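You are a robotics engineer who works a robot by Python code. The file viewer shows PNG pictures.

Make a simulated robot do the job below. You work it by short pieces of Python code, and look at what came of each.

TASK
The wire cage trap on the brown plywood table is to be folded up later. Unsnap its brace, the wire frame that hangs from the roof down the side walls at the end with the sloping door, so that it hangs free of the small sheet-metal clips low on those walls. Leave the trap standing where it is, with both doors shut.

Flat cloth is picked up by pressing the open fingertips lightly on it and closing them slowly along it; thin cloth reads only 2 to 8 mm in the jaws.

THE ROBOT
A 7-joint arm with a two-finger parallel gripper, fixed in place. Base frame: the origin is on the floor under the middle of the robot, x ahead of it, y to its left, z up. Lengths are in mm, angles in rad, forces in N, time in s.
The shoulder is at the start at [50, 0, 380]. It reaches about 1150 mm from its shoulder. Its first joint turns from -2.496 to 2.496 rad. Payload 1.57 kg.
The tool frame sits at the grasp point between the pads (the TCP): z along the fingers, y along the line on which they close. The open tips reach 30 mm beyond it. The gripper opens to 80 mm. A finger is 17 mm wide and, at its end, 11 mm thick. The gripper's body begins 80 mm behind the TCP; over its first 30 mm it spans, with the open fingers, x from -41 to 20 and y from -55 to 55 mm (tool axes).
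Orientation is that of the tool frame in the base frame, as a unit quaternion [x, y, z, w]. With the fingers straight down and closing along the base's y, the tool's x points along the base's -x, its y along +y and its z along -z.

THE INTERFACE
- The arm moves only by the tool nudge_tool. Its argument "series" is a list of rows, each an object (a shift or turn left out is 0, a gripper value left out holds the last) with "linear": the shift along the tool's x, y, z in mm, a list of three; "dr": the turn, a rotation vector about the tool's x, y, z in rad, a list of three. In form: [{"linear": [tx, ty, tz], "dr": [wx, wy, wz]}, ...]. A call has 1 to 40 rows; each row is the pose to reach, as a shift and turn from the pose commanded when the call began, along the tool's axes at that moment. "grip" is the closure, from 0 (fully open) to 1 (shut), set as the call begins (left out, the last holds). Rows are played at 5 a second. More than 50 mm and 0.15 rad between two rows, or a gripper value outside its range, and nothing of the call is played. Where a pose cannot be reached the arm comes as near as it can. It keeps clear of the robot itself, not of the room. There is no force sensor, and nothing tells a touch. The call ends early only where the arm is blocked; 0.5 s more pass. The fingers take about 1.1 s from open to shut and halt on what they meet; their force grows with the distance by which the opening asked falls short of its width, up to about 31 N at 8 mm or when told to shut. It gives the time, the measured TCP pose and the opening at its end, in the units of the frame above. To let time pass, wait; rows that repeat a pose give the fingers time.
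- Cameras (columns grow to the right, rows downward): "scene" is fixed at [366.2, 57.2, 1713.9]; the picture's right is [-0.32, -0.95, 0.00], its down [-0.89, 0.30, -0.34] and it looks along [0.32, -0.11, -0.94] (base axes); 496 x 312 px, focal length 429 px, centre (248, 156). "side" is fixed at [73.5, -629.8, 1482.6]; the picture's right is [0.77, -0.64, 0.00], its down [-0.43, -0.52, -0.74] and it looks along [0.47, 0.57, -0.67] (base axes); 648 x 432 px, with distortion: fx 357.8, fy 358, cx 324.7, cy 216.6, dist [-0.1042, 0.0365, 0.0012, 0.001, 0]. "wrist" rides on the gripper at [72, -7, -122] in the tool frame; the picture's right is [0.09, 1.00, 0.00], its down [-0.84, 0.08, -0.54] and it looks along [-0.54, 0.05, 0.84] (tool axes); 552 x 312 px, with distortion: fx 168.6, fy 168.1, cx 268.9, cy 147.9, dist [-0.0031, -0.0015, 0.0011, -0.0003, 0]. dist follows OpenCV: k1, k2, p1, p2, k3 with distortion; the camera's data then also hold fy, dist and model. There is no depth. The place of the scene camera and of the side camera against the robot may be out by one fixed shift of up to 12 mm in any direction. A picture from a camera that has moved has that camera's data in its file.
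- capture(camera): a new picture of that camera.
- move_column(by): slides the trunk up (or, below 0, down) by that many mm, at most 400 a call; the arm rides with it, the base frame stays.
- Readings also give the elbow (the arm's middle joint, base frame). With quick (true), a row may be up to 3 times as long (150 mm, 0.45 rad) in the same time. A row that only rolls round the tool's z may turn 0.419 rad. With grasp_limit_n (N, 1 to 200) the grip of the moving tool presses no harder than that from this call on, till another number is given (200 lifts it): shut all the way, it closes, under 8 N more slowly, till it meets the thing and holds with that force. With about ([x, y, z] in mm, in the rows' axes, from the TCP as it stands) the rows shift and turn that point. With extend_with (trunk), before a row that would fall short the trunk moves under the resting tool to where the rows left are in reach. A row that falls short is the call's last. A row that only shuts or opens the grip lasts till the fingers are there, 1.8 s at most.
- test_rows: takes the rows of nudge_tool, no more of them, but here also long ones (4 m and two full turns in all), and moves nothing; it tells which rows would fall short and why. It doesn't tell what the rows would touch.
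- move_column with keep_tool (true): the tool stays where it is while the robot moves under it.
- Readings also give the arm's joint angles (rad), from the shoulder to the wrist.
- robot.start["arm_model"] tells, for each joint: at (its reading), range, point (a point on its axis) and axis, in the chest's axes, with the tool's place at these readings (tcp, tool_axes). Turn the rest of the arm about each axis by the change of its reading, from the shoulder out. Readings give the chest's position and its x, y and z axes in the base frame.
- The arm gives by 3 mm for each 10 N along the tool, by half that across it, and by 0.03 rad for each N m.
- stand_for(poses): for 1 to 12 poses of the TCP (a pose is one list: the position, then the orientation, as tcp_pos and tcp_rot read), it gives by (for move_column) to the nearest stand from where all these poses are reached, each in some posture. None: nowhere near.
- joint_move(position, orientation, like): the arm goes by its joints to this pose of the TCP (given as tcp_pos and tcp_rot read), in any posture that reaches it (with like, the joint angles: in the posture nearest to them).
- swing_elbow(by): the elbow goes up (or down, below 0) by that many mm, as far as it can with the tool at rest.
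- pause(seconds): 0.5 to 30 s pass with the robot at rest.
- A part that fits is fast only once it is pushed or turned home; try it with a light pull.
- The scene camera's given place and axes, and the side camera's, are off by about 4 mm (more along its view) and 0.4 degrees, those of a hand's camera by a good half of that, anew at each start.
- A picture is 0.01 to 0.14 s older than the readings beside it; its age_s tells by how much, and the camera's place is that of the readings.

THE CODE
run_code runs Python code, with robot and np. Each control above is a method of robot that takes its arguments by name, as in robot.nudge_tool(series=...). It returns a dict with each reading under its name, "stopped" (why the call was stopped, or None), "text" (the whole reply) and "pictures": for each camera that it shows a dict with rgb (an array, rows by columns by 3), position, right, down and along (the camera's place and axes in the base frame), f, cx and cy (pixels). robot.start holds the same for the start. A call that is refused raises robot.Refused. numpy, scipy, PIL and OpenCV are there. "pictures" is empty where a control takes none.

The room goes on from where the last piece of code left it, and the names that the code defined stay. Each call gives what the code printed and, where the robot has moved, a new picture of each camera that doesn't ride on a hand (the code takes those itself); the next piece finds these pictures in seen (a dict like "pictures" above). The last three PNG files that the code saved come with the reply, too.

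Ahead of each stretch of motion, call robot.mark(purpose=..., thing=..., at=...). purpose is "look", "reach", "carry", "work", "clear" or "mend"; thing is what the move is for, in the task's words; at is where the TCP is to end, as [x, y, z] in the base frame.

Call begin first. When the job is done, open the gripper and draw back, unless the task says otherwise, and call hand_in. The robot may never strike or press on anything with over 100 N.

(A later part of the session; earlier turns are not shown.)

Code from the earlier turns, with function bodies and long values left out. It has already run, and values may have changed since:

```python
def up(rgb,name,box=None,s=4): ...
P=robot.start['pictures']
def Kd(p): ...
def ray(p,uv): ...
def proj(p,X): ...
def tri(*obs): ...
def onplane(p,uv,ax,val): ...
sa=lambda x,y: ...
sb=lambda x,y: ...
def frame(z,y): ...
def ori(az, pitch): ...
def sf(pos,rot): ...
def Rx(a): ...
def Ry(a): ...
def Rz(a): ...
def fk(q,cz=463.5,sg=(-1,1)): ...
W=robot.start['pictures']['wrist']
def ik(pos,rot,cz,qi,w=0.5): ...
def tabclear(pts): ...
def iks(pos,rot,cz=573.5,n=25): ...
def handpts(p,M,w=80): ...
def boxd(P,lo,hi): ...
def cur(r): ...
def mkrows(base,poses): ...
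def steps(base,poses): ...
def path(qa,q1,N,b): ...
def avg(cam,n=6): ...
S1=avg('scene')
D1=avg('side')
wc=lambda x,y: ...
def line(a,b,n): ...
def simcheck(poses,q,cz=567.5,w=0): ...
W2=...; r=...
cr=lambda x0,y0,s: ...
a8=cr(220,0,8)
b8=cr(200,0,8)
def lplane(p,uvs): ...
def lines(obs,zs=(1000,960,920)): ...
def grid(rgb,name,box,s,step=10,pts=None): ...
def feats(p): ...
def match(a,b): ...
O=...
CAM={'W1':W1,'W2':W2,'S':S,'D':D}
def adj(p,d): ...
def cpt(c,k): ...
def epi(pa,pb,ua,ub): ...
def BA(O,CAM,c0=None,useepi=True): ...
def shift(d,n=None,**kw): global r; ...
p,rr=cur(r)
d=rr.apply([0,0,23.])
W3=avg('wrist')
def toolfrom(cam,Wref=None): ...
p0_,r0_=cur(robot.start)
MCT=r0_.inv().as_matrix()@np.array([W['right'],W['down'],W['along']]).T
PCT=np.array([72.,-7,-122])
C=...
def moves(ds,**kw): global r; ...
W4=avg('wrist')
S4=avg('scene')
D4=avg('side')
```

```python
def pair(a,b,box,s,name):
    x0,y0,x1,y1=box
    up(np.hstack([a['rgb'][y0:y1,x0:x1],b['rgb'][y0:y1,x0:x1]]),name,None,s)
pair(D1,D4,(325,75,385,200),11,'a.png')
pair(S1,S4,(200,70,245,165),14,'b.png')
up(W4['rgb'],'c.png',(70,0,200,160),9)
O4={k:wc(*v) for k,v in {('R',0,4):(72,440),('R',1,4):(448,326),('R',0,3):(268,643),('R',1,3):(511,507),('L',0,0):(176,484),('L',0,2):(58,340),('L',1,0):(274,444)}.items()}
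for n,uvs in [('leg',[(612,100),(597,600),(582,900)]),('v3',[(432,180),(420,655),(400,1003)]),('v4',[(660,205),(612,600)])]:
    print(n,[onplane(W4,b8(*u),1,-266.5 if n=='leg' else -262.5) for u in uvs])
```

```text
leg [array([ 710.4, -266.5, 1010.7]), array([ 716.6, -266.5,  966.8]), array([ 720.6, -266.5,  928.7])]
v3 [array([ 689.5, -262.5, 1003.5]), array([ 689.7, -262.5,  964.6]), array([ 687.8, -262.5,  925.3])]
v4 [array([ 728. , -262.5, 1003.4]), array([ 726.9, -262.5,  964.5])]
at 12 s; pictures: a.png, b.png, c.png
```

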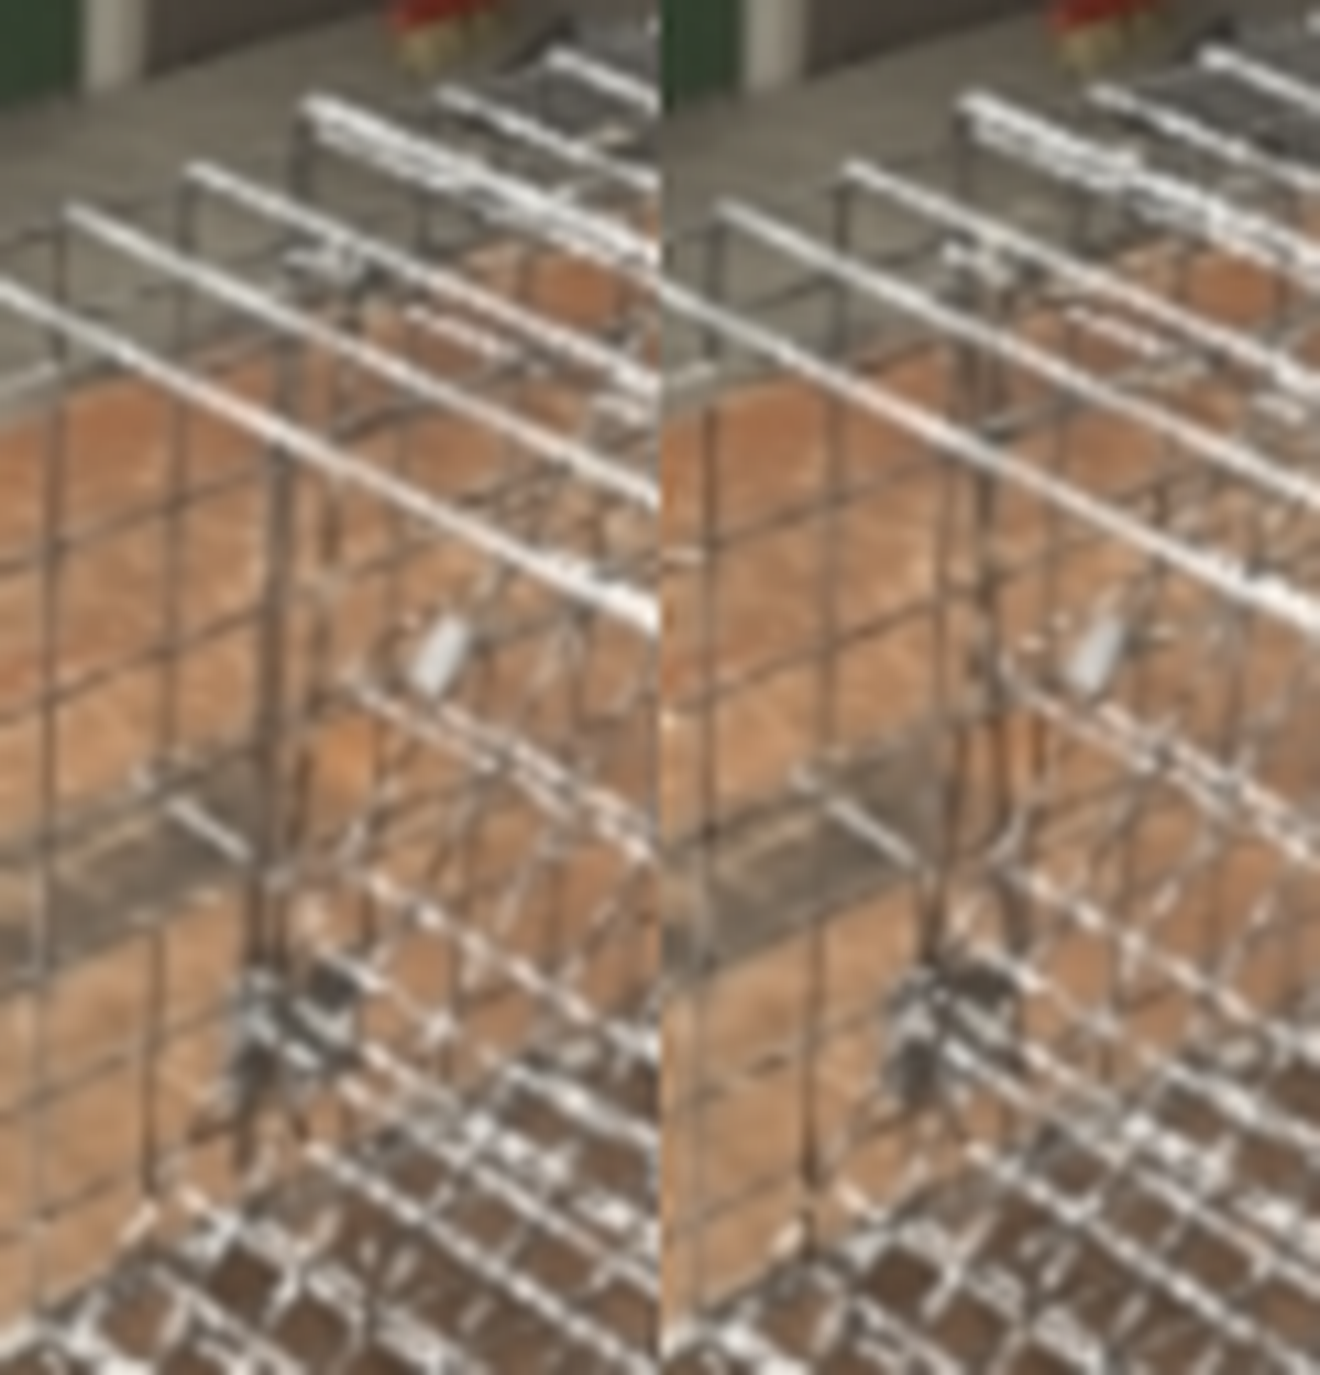

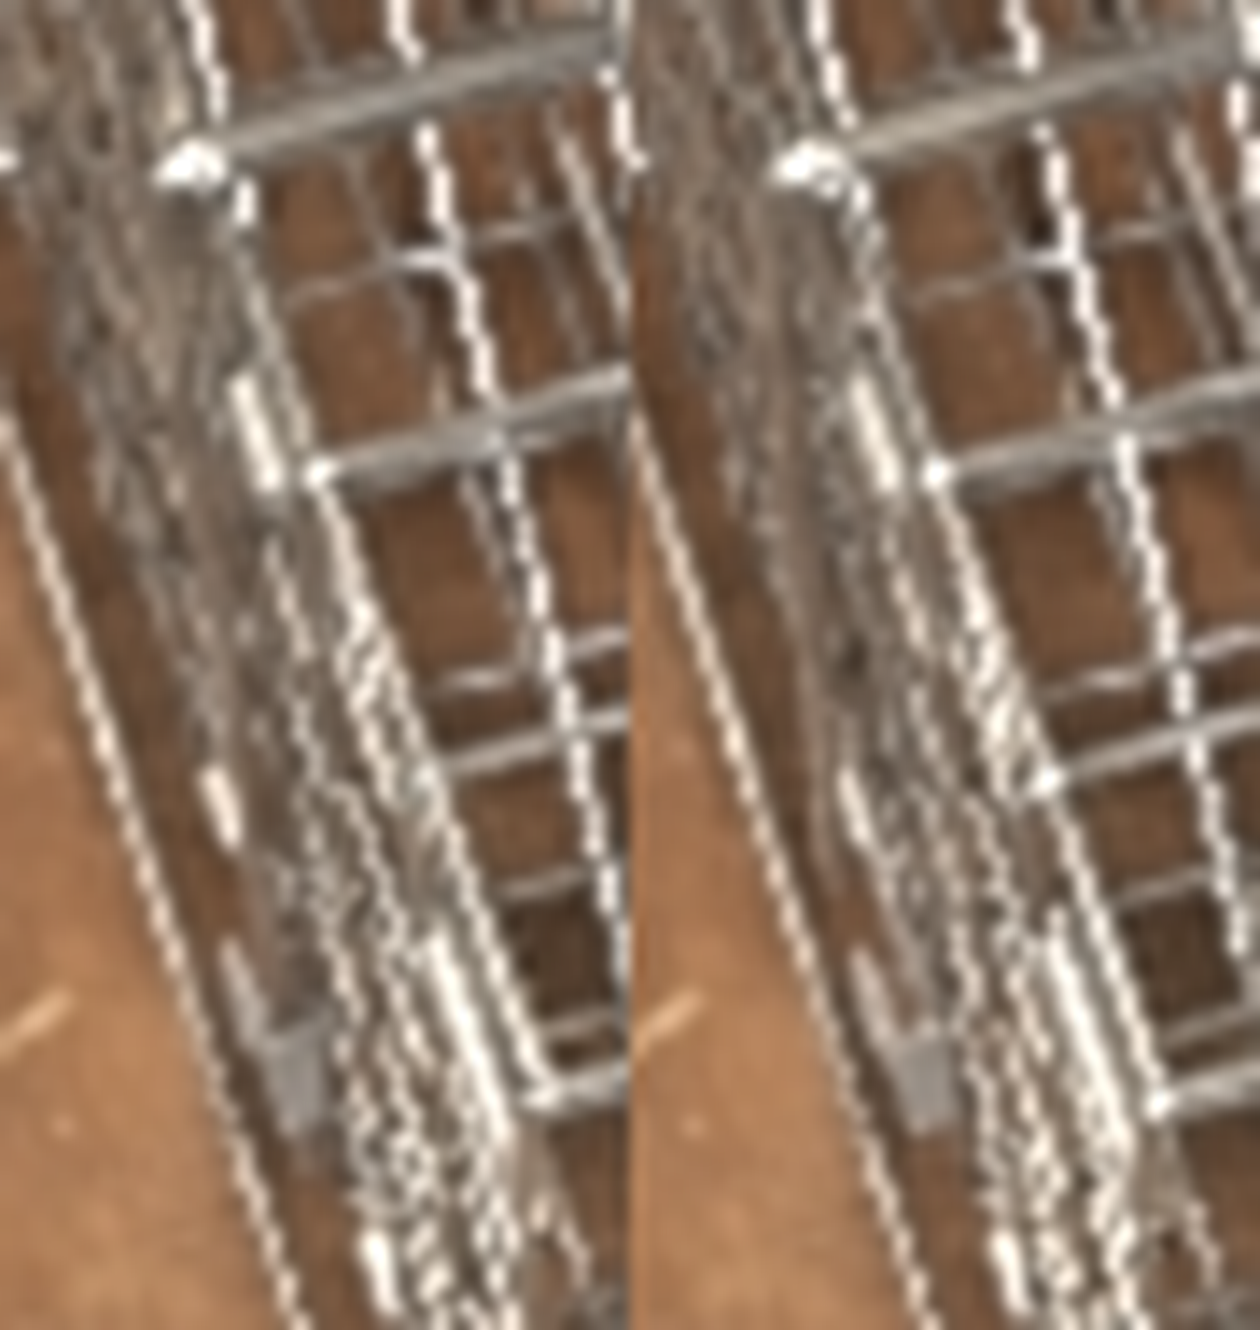

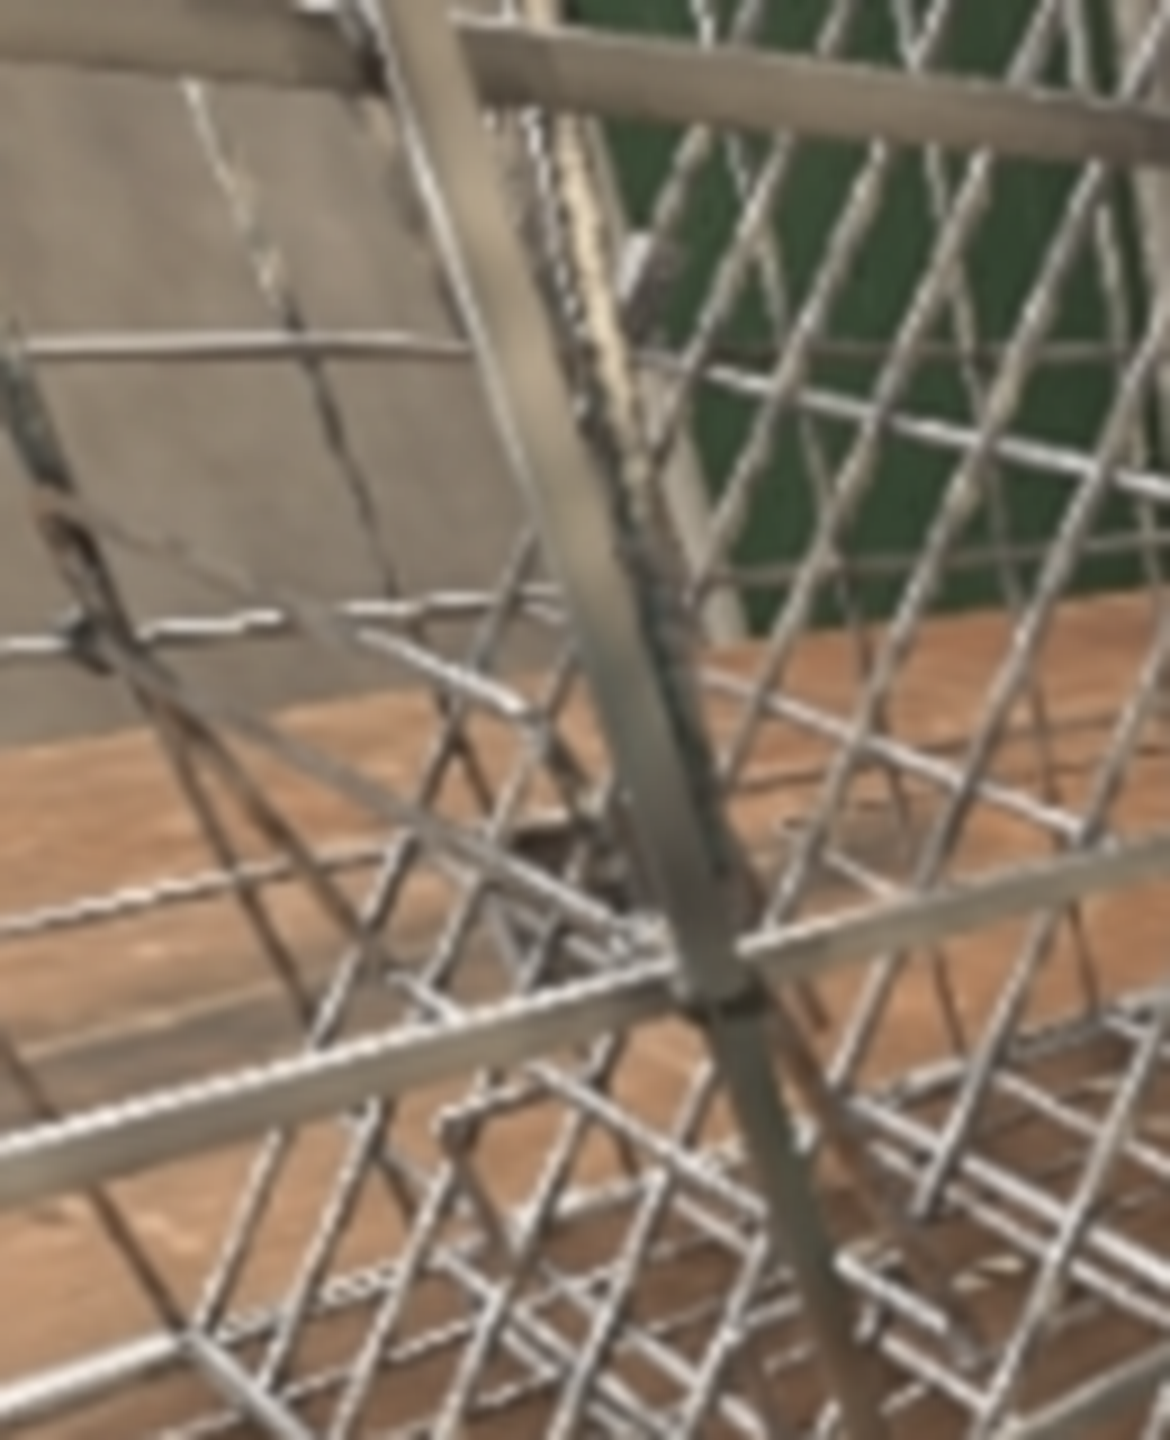

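```python
p,rr=cur(r)
ds=[(-2,-6,0),(-6,-20,0),(-11,-42,0),(-16,-66,0)]
print(robot.test_rows(series=mkrows((p,rr),[(p+np.array(d,float),rr) for d in ds]))['text'])
robot.mark(purpose='clear',thing='brace',at=[float(v) for v in (p+ds[-1]).round()])
moves(ds)
W5=avg('wrist');up(W5['rgb'],'a.png',None,3);up(W5['rgb'],'b.png',(185,20,290,165),9)
D5=avg('side');S5=avg('scene');pair(D1,D5,(395,110,460,250),10,'c.png')
```

```text
every row is in reach
asked [ 662.4 -357.2  922.8] got [662.2, -357.3, 920.9] [0.702, 0.207, 0.653, -0.196] None [0.52, 0.258, 0.298, 0.148, 1.089, 0.531, 1.672]
at 13 s; pictures: scene, side, a.png, b.png, c.png
```

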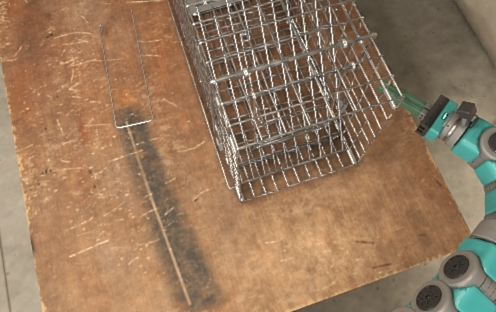

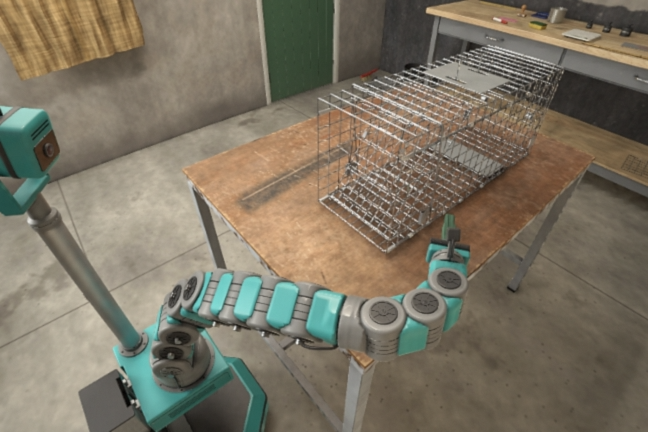

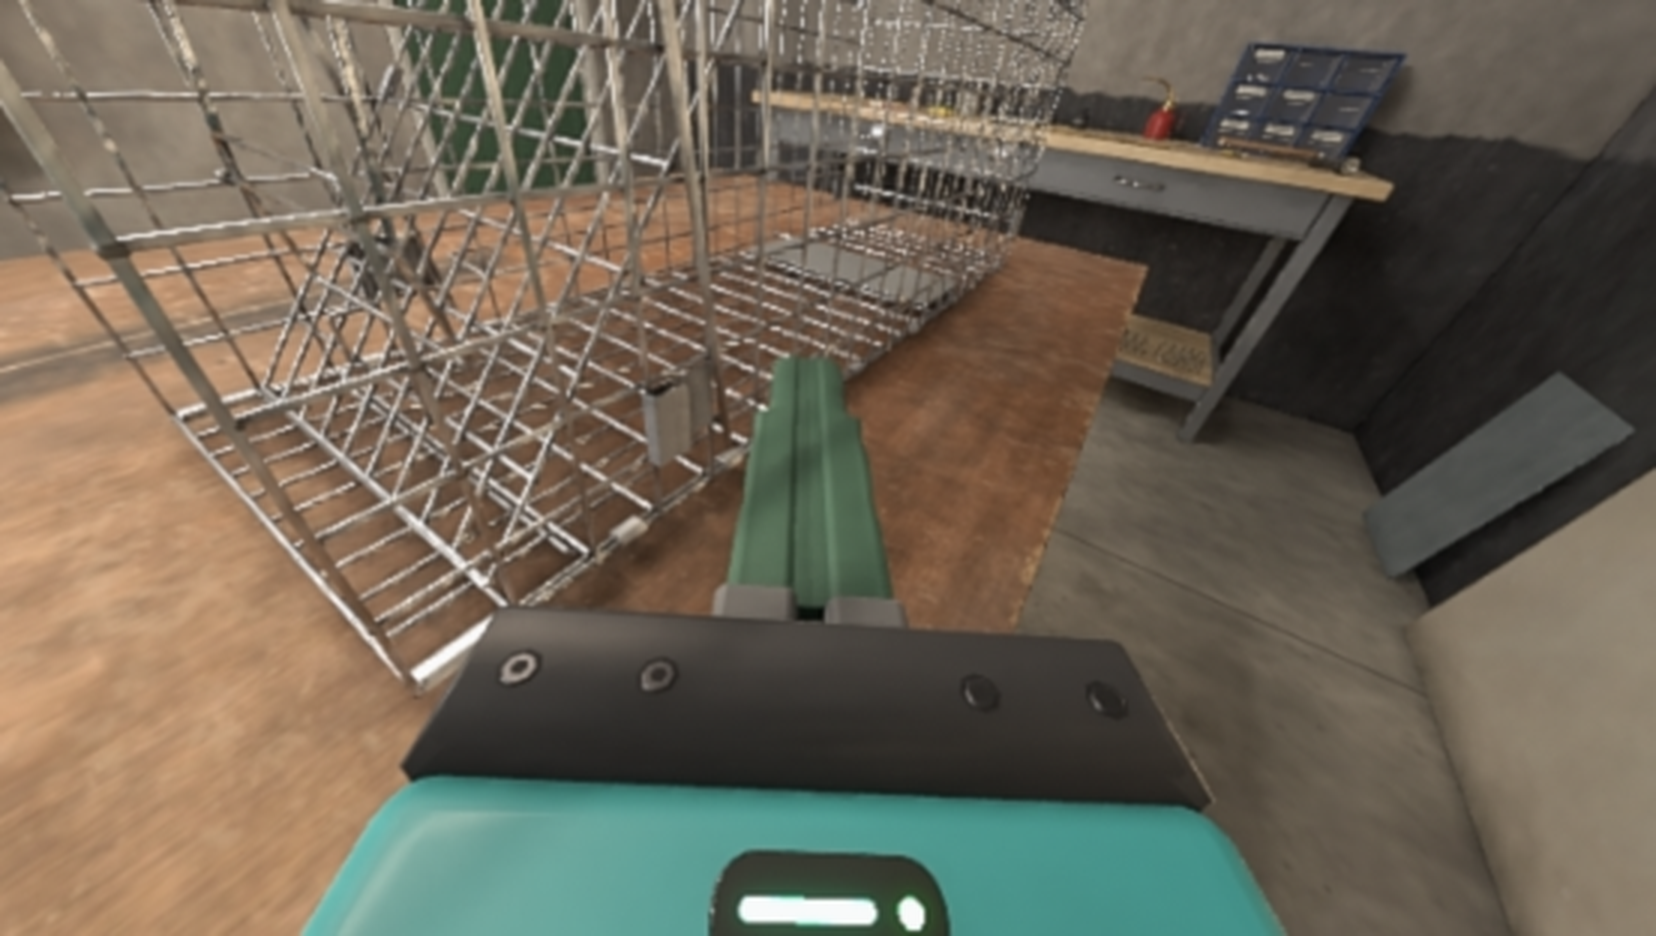

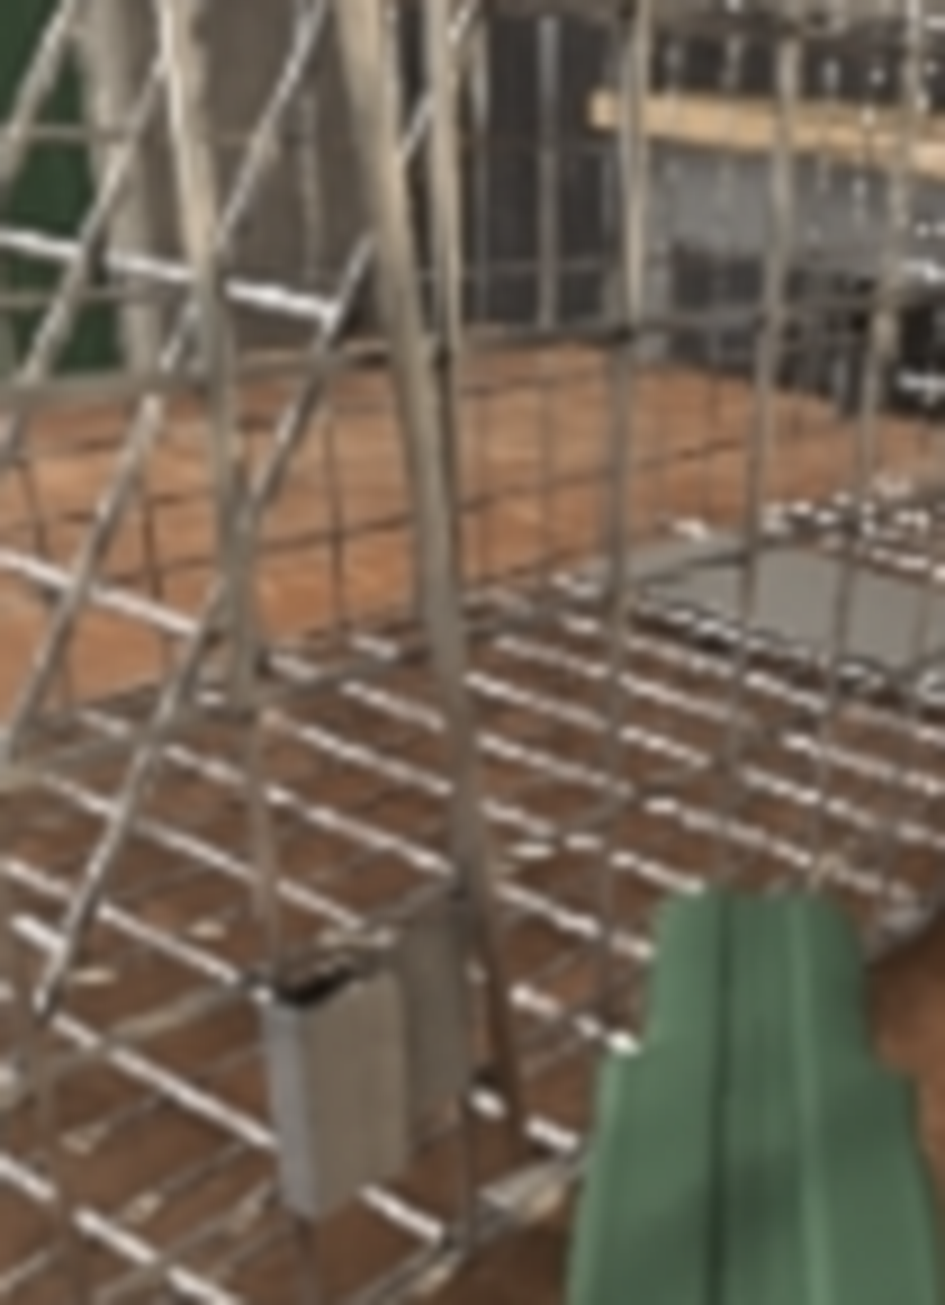

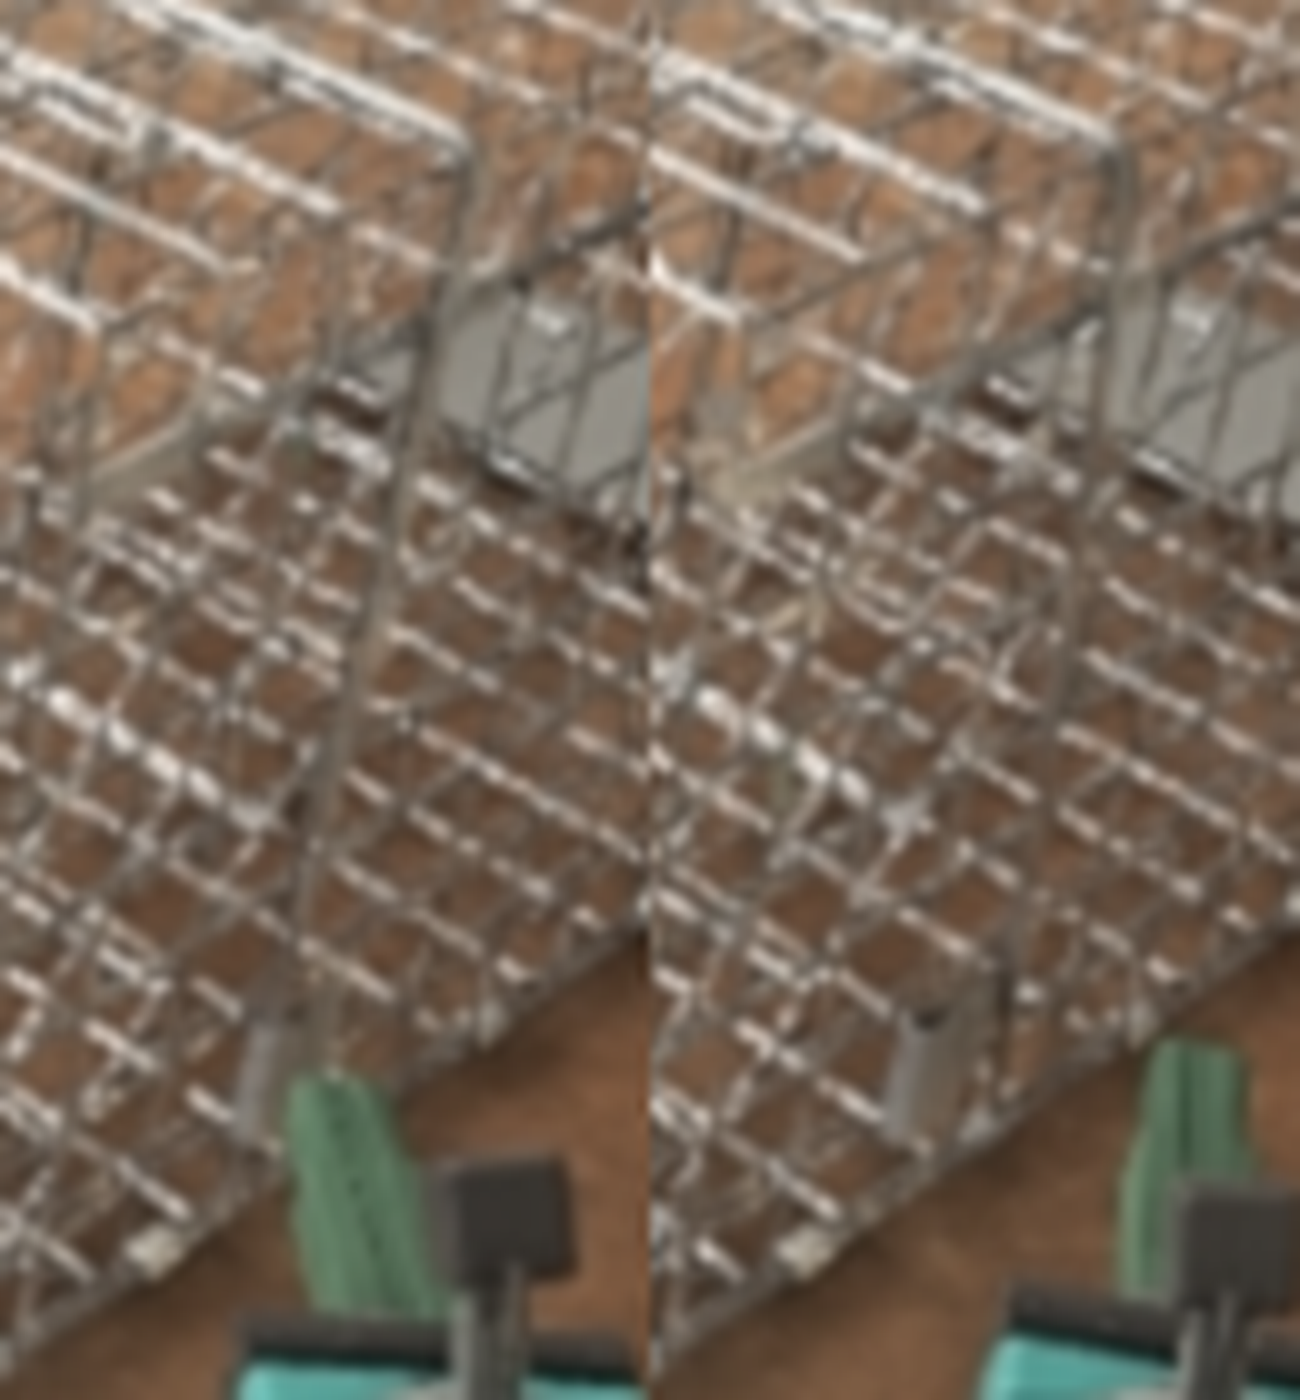

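```python
p,rr=cur(r)
poses=line((p,rr),(np.array([600,-385,945.]),ori(30,6)),6)
simcheck(poses,np.array(r['joint angles']),w=80)
rows=mkrows((p,rr),poses);t=robot.test_rows(series=rows)['text'];print(t)
if 'every row' in t:
    robot.mark(purpose='clear',thing='cage trap',at=[600,-385,945])
    r=robot.nudge_tool(series=rows,grip=0.0);print(r['text'])
W6=avg('wrist');D6=avg('side');S6=avg('scene')
up(W6['rgb'],'a.png',(60,0,330,200),5)
x0,y0,x1,y1=(300,35,580,265)
up(np.vstack([P['side']['rgb'][y0:y1,x0:x1],D6['rgb'][y0:y1,x0:x1]]),'b.png',None,3.5)
pair(S1,S6,(200,70,245,165),14,'c.png')
```

```text
[ 652. -362.  925.] [0.53 0.25 0.3  0.15 1.08 0.53 1.68] 0.0 tab 82 cage 35 arm 125
[ 641. -367.  929.] [0.54 0.25 0.3  0.15 1.06 0.53 1.68] 0.0 tab 87 cage 39 arm 132
[ 631. -371.  933.] [0.56 0.24 0.3  0.15 1.04 0.54 1.69] 0.0 tab 91 cage 44 arm 139
[ 621. -376.  937.] [0.57 0.24 0.31 0.16 1.03 0.54 1.69] 0.0 tab 96 cage 48 arm 144
[ 610. -380.  941.] [0.58 0.23 0.31 0.16 1.01 0.54 1.7 ] 0.0 tab 100 cage 53 arm 149
[ 600. -385.  945.] [0.6  0.23 0.31 0.16 1.   0.54 1.71] 0.0 tab 105 cage 57 arm 154
every row is in reach
time_s: 14.8
tcp_pos: [598.0, -385.5, 944.4]
tcp_rot: [0.717, 0.191, 0.648, -0.172]
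width: 80.0
joint angles: [0.597, 0.222, 0.312, 0.164, 0.991, 0.539, 1.696]
elbow: [217.8, -334.5, 945.8]
joints allow a turn about the tool's z of: [1.396, -5.585]
trunk travel left (down, up): [-205.0, 5.0]
chest position: [0.4, 0.0, 568.6]
chest axes: [[1.0, 0.0, -0.0009], [0.0, 1.0, 0.0014], [0.0009, -0.0014, 1.0]]
at 15 s; pictures: scene, side, a.png, b.png, c.png
```

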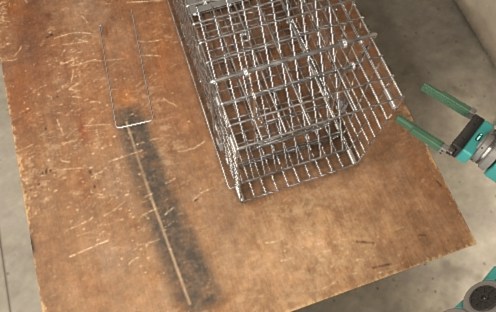

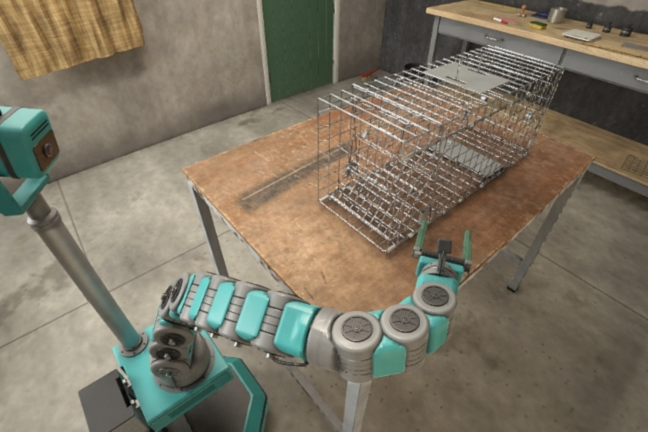

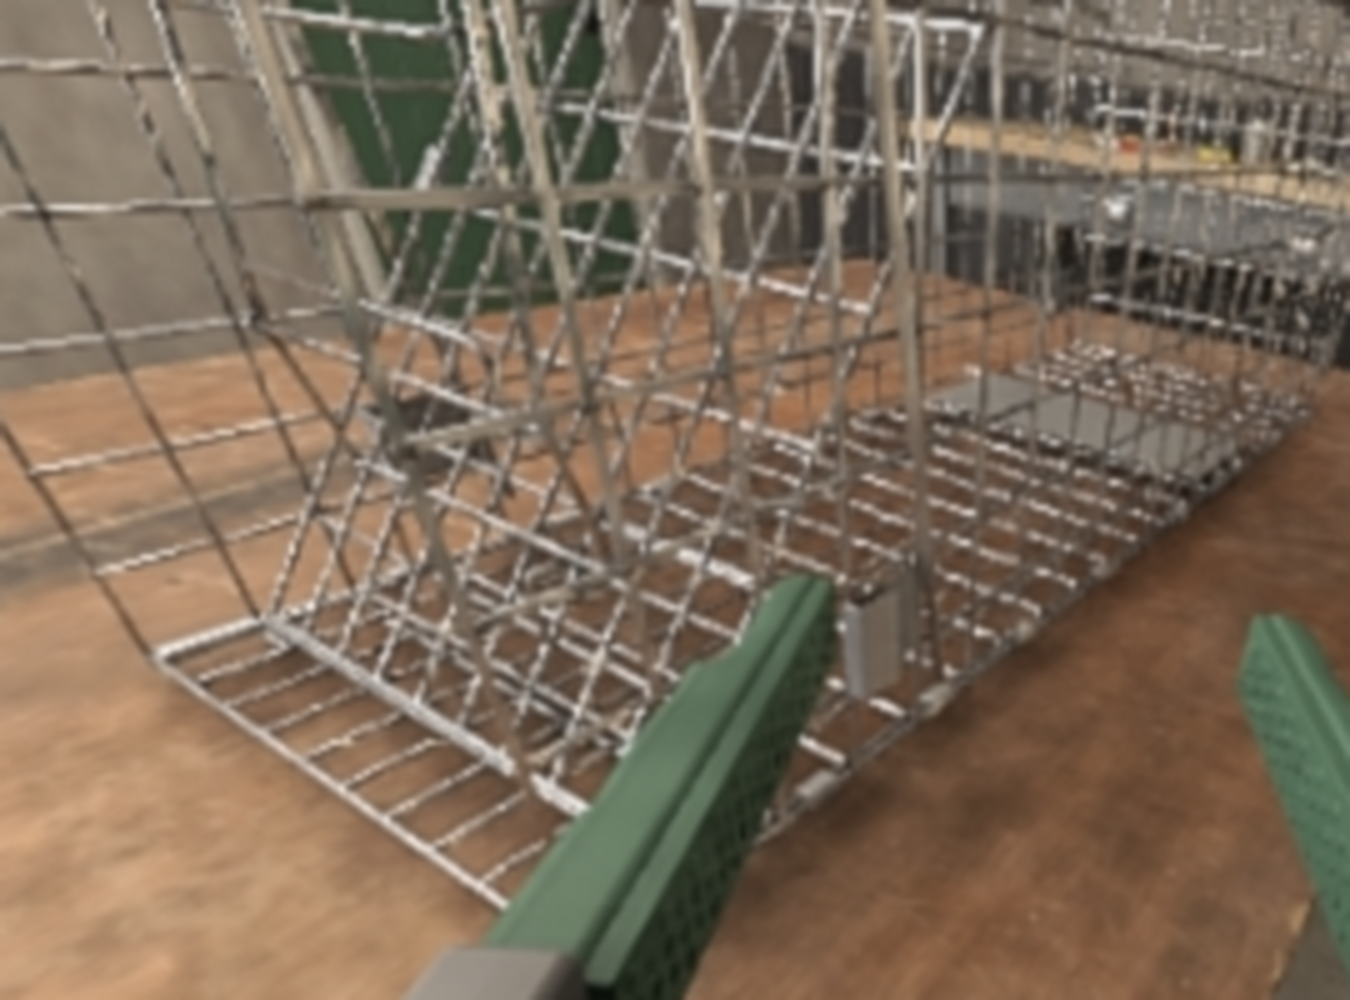

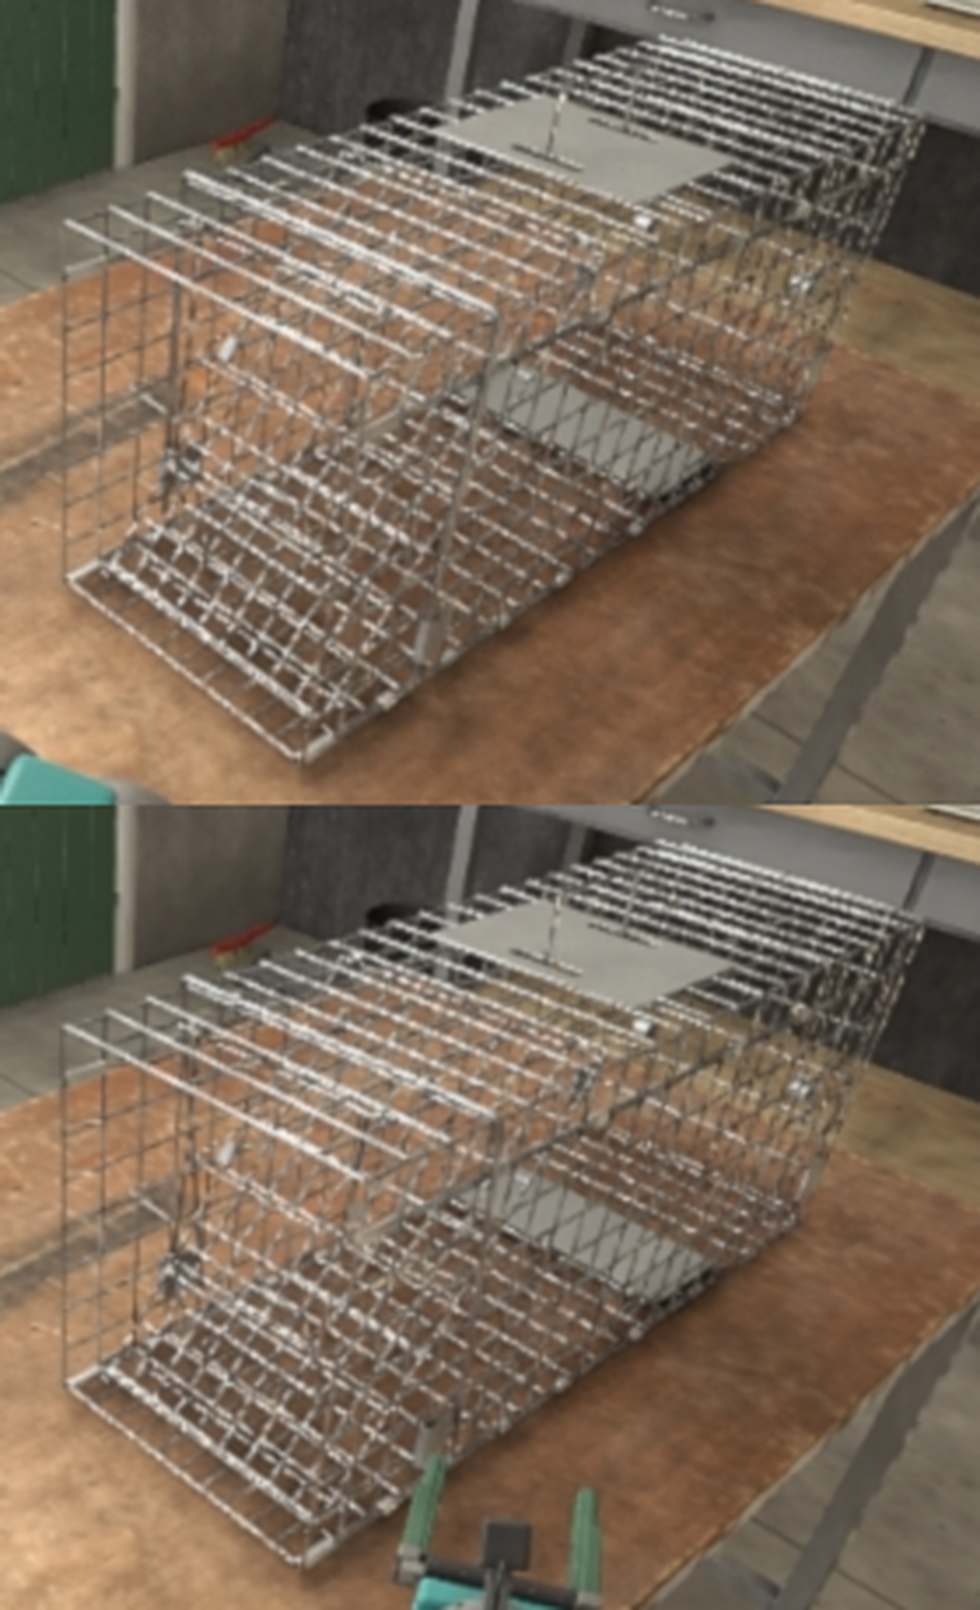

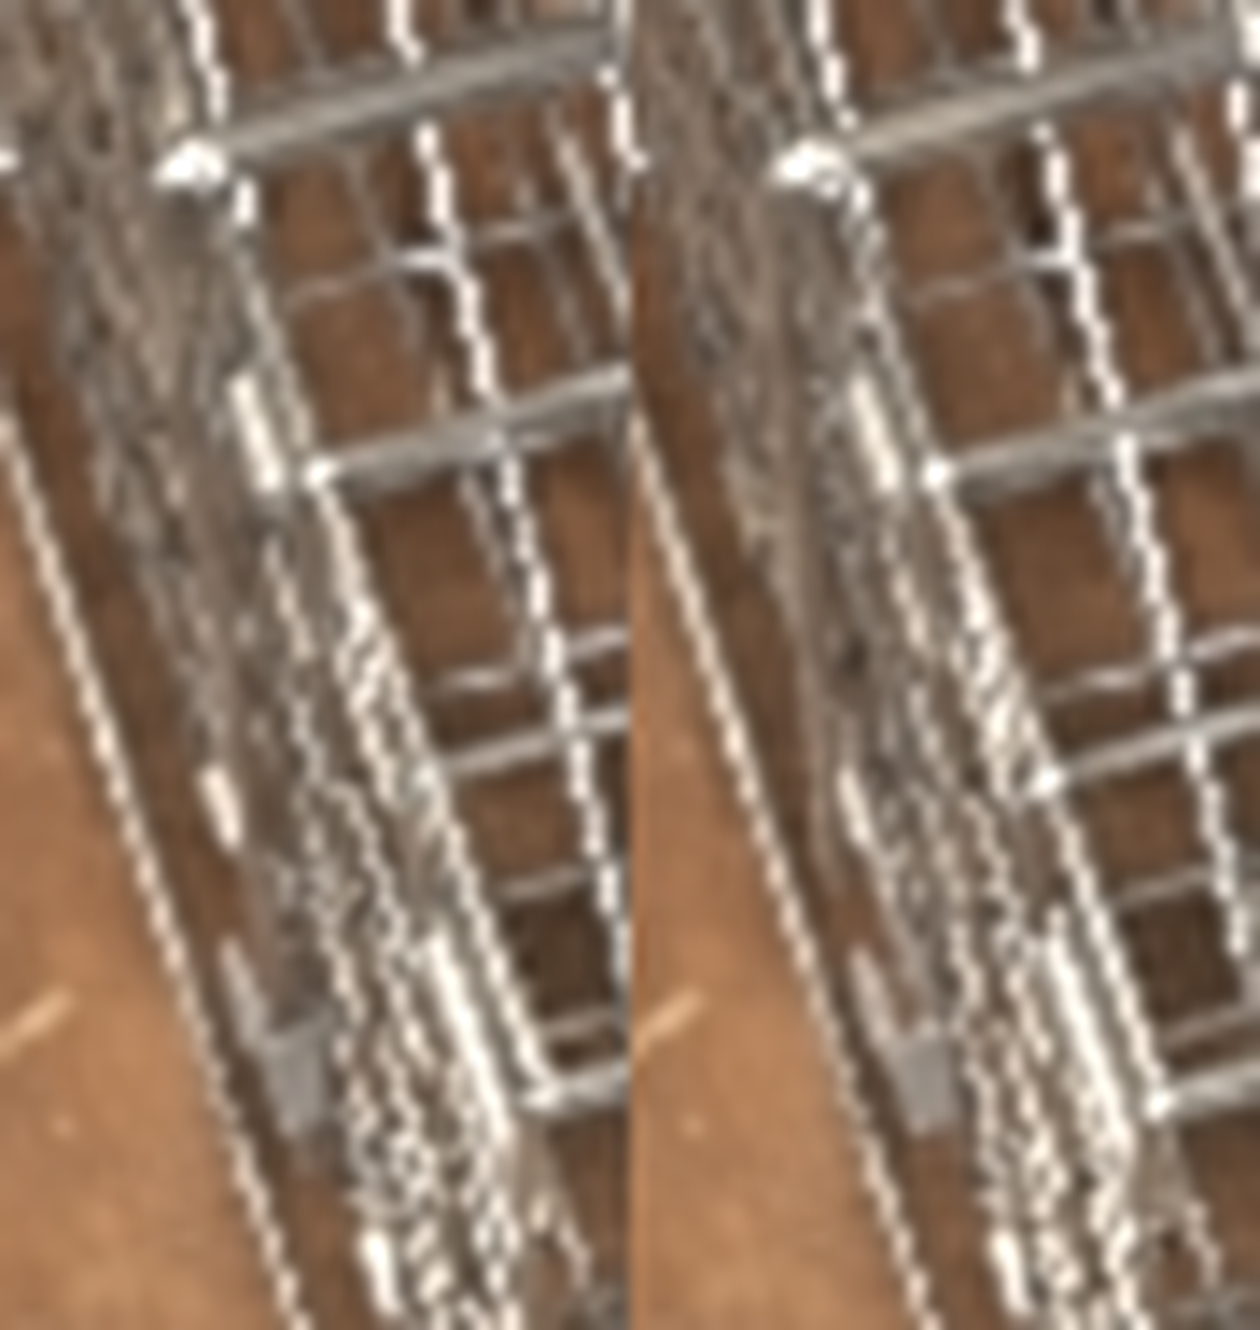

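Request:
hand_in()

```text
Handed in.
```

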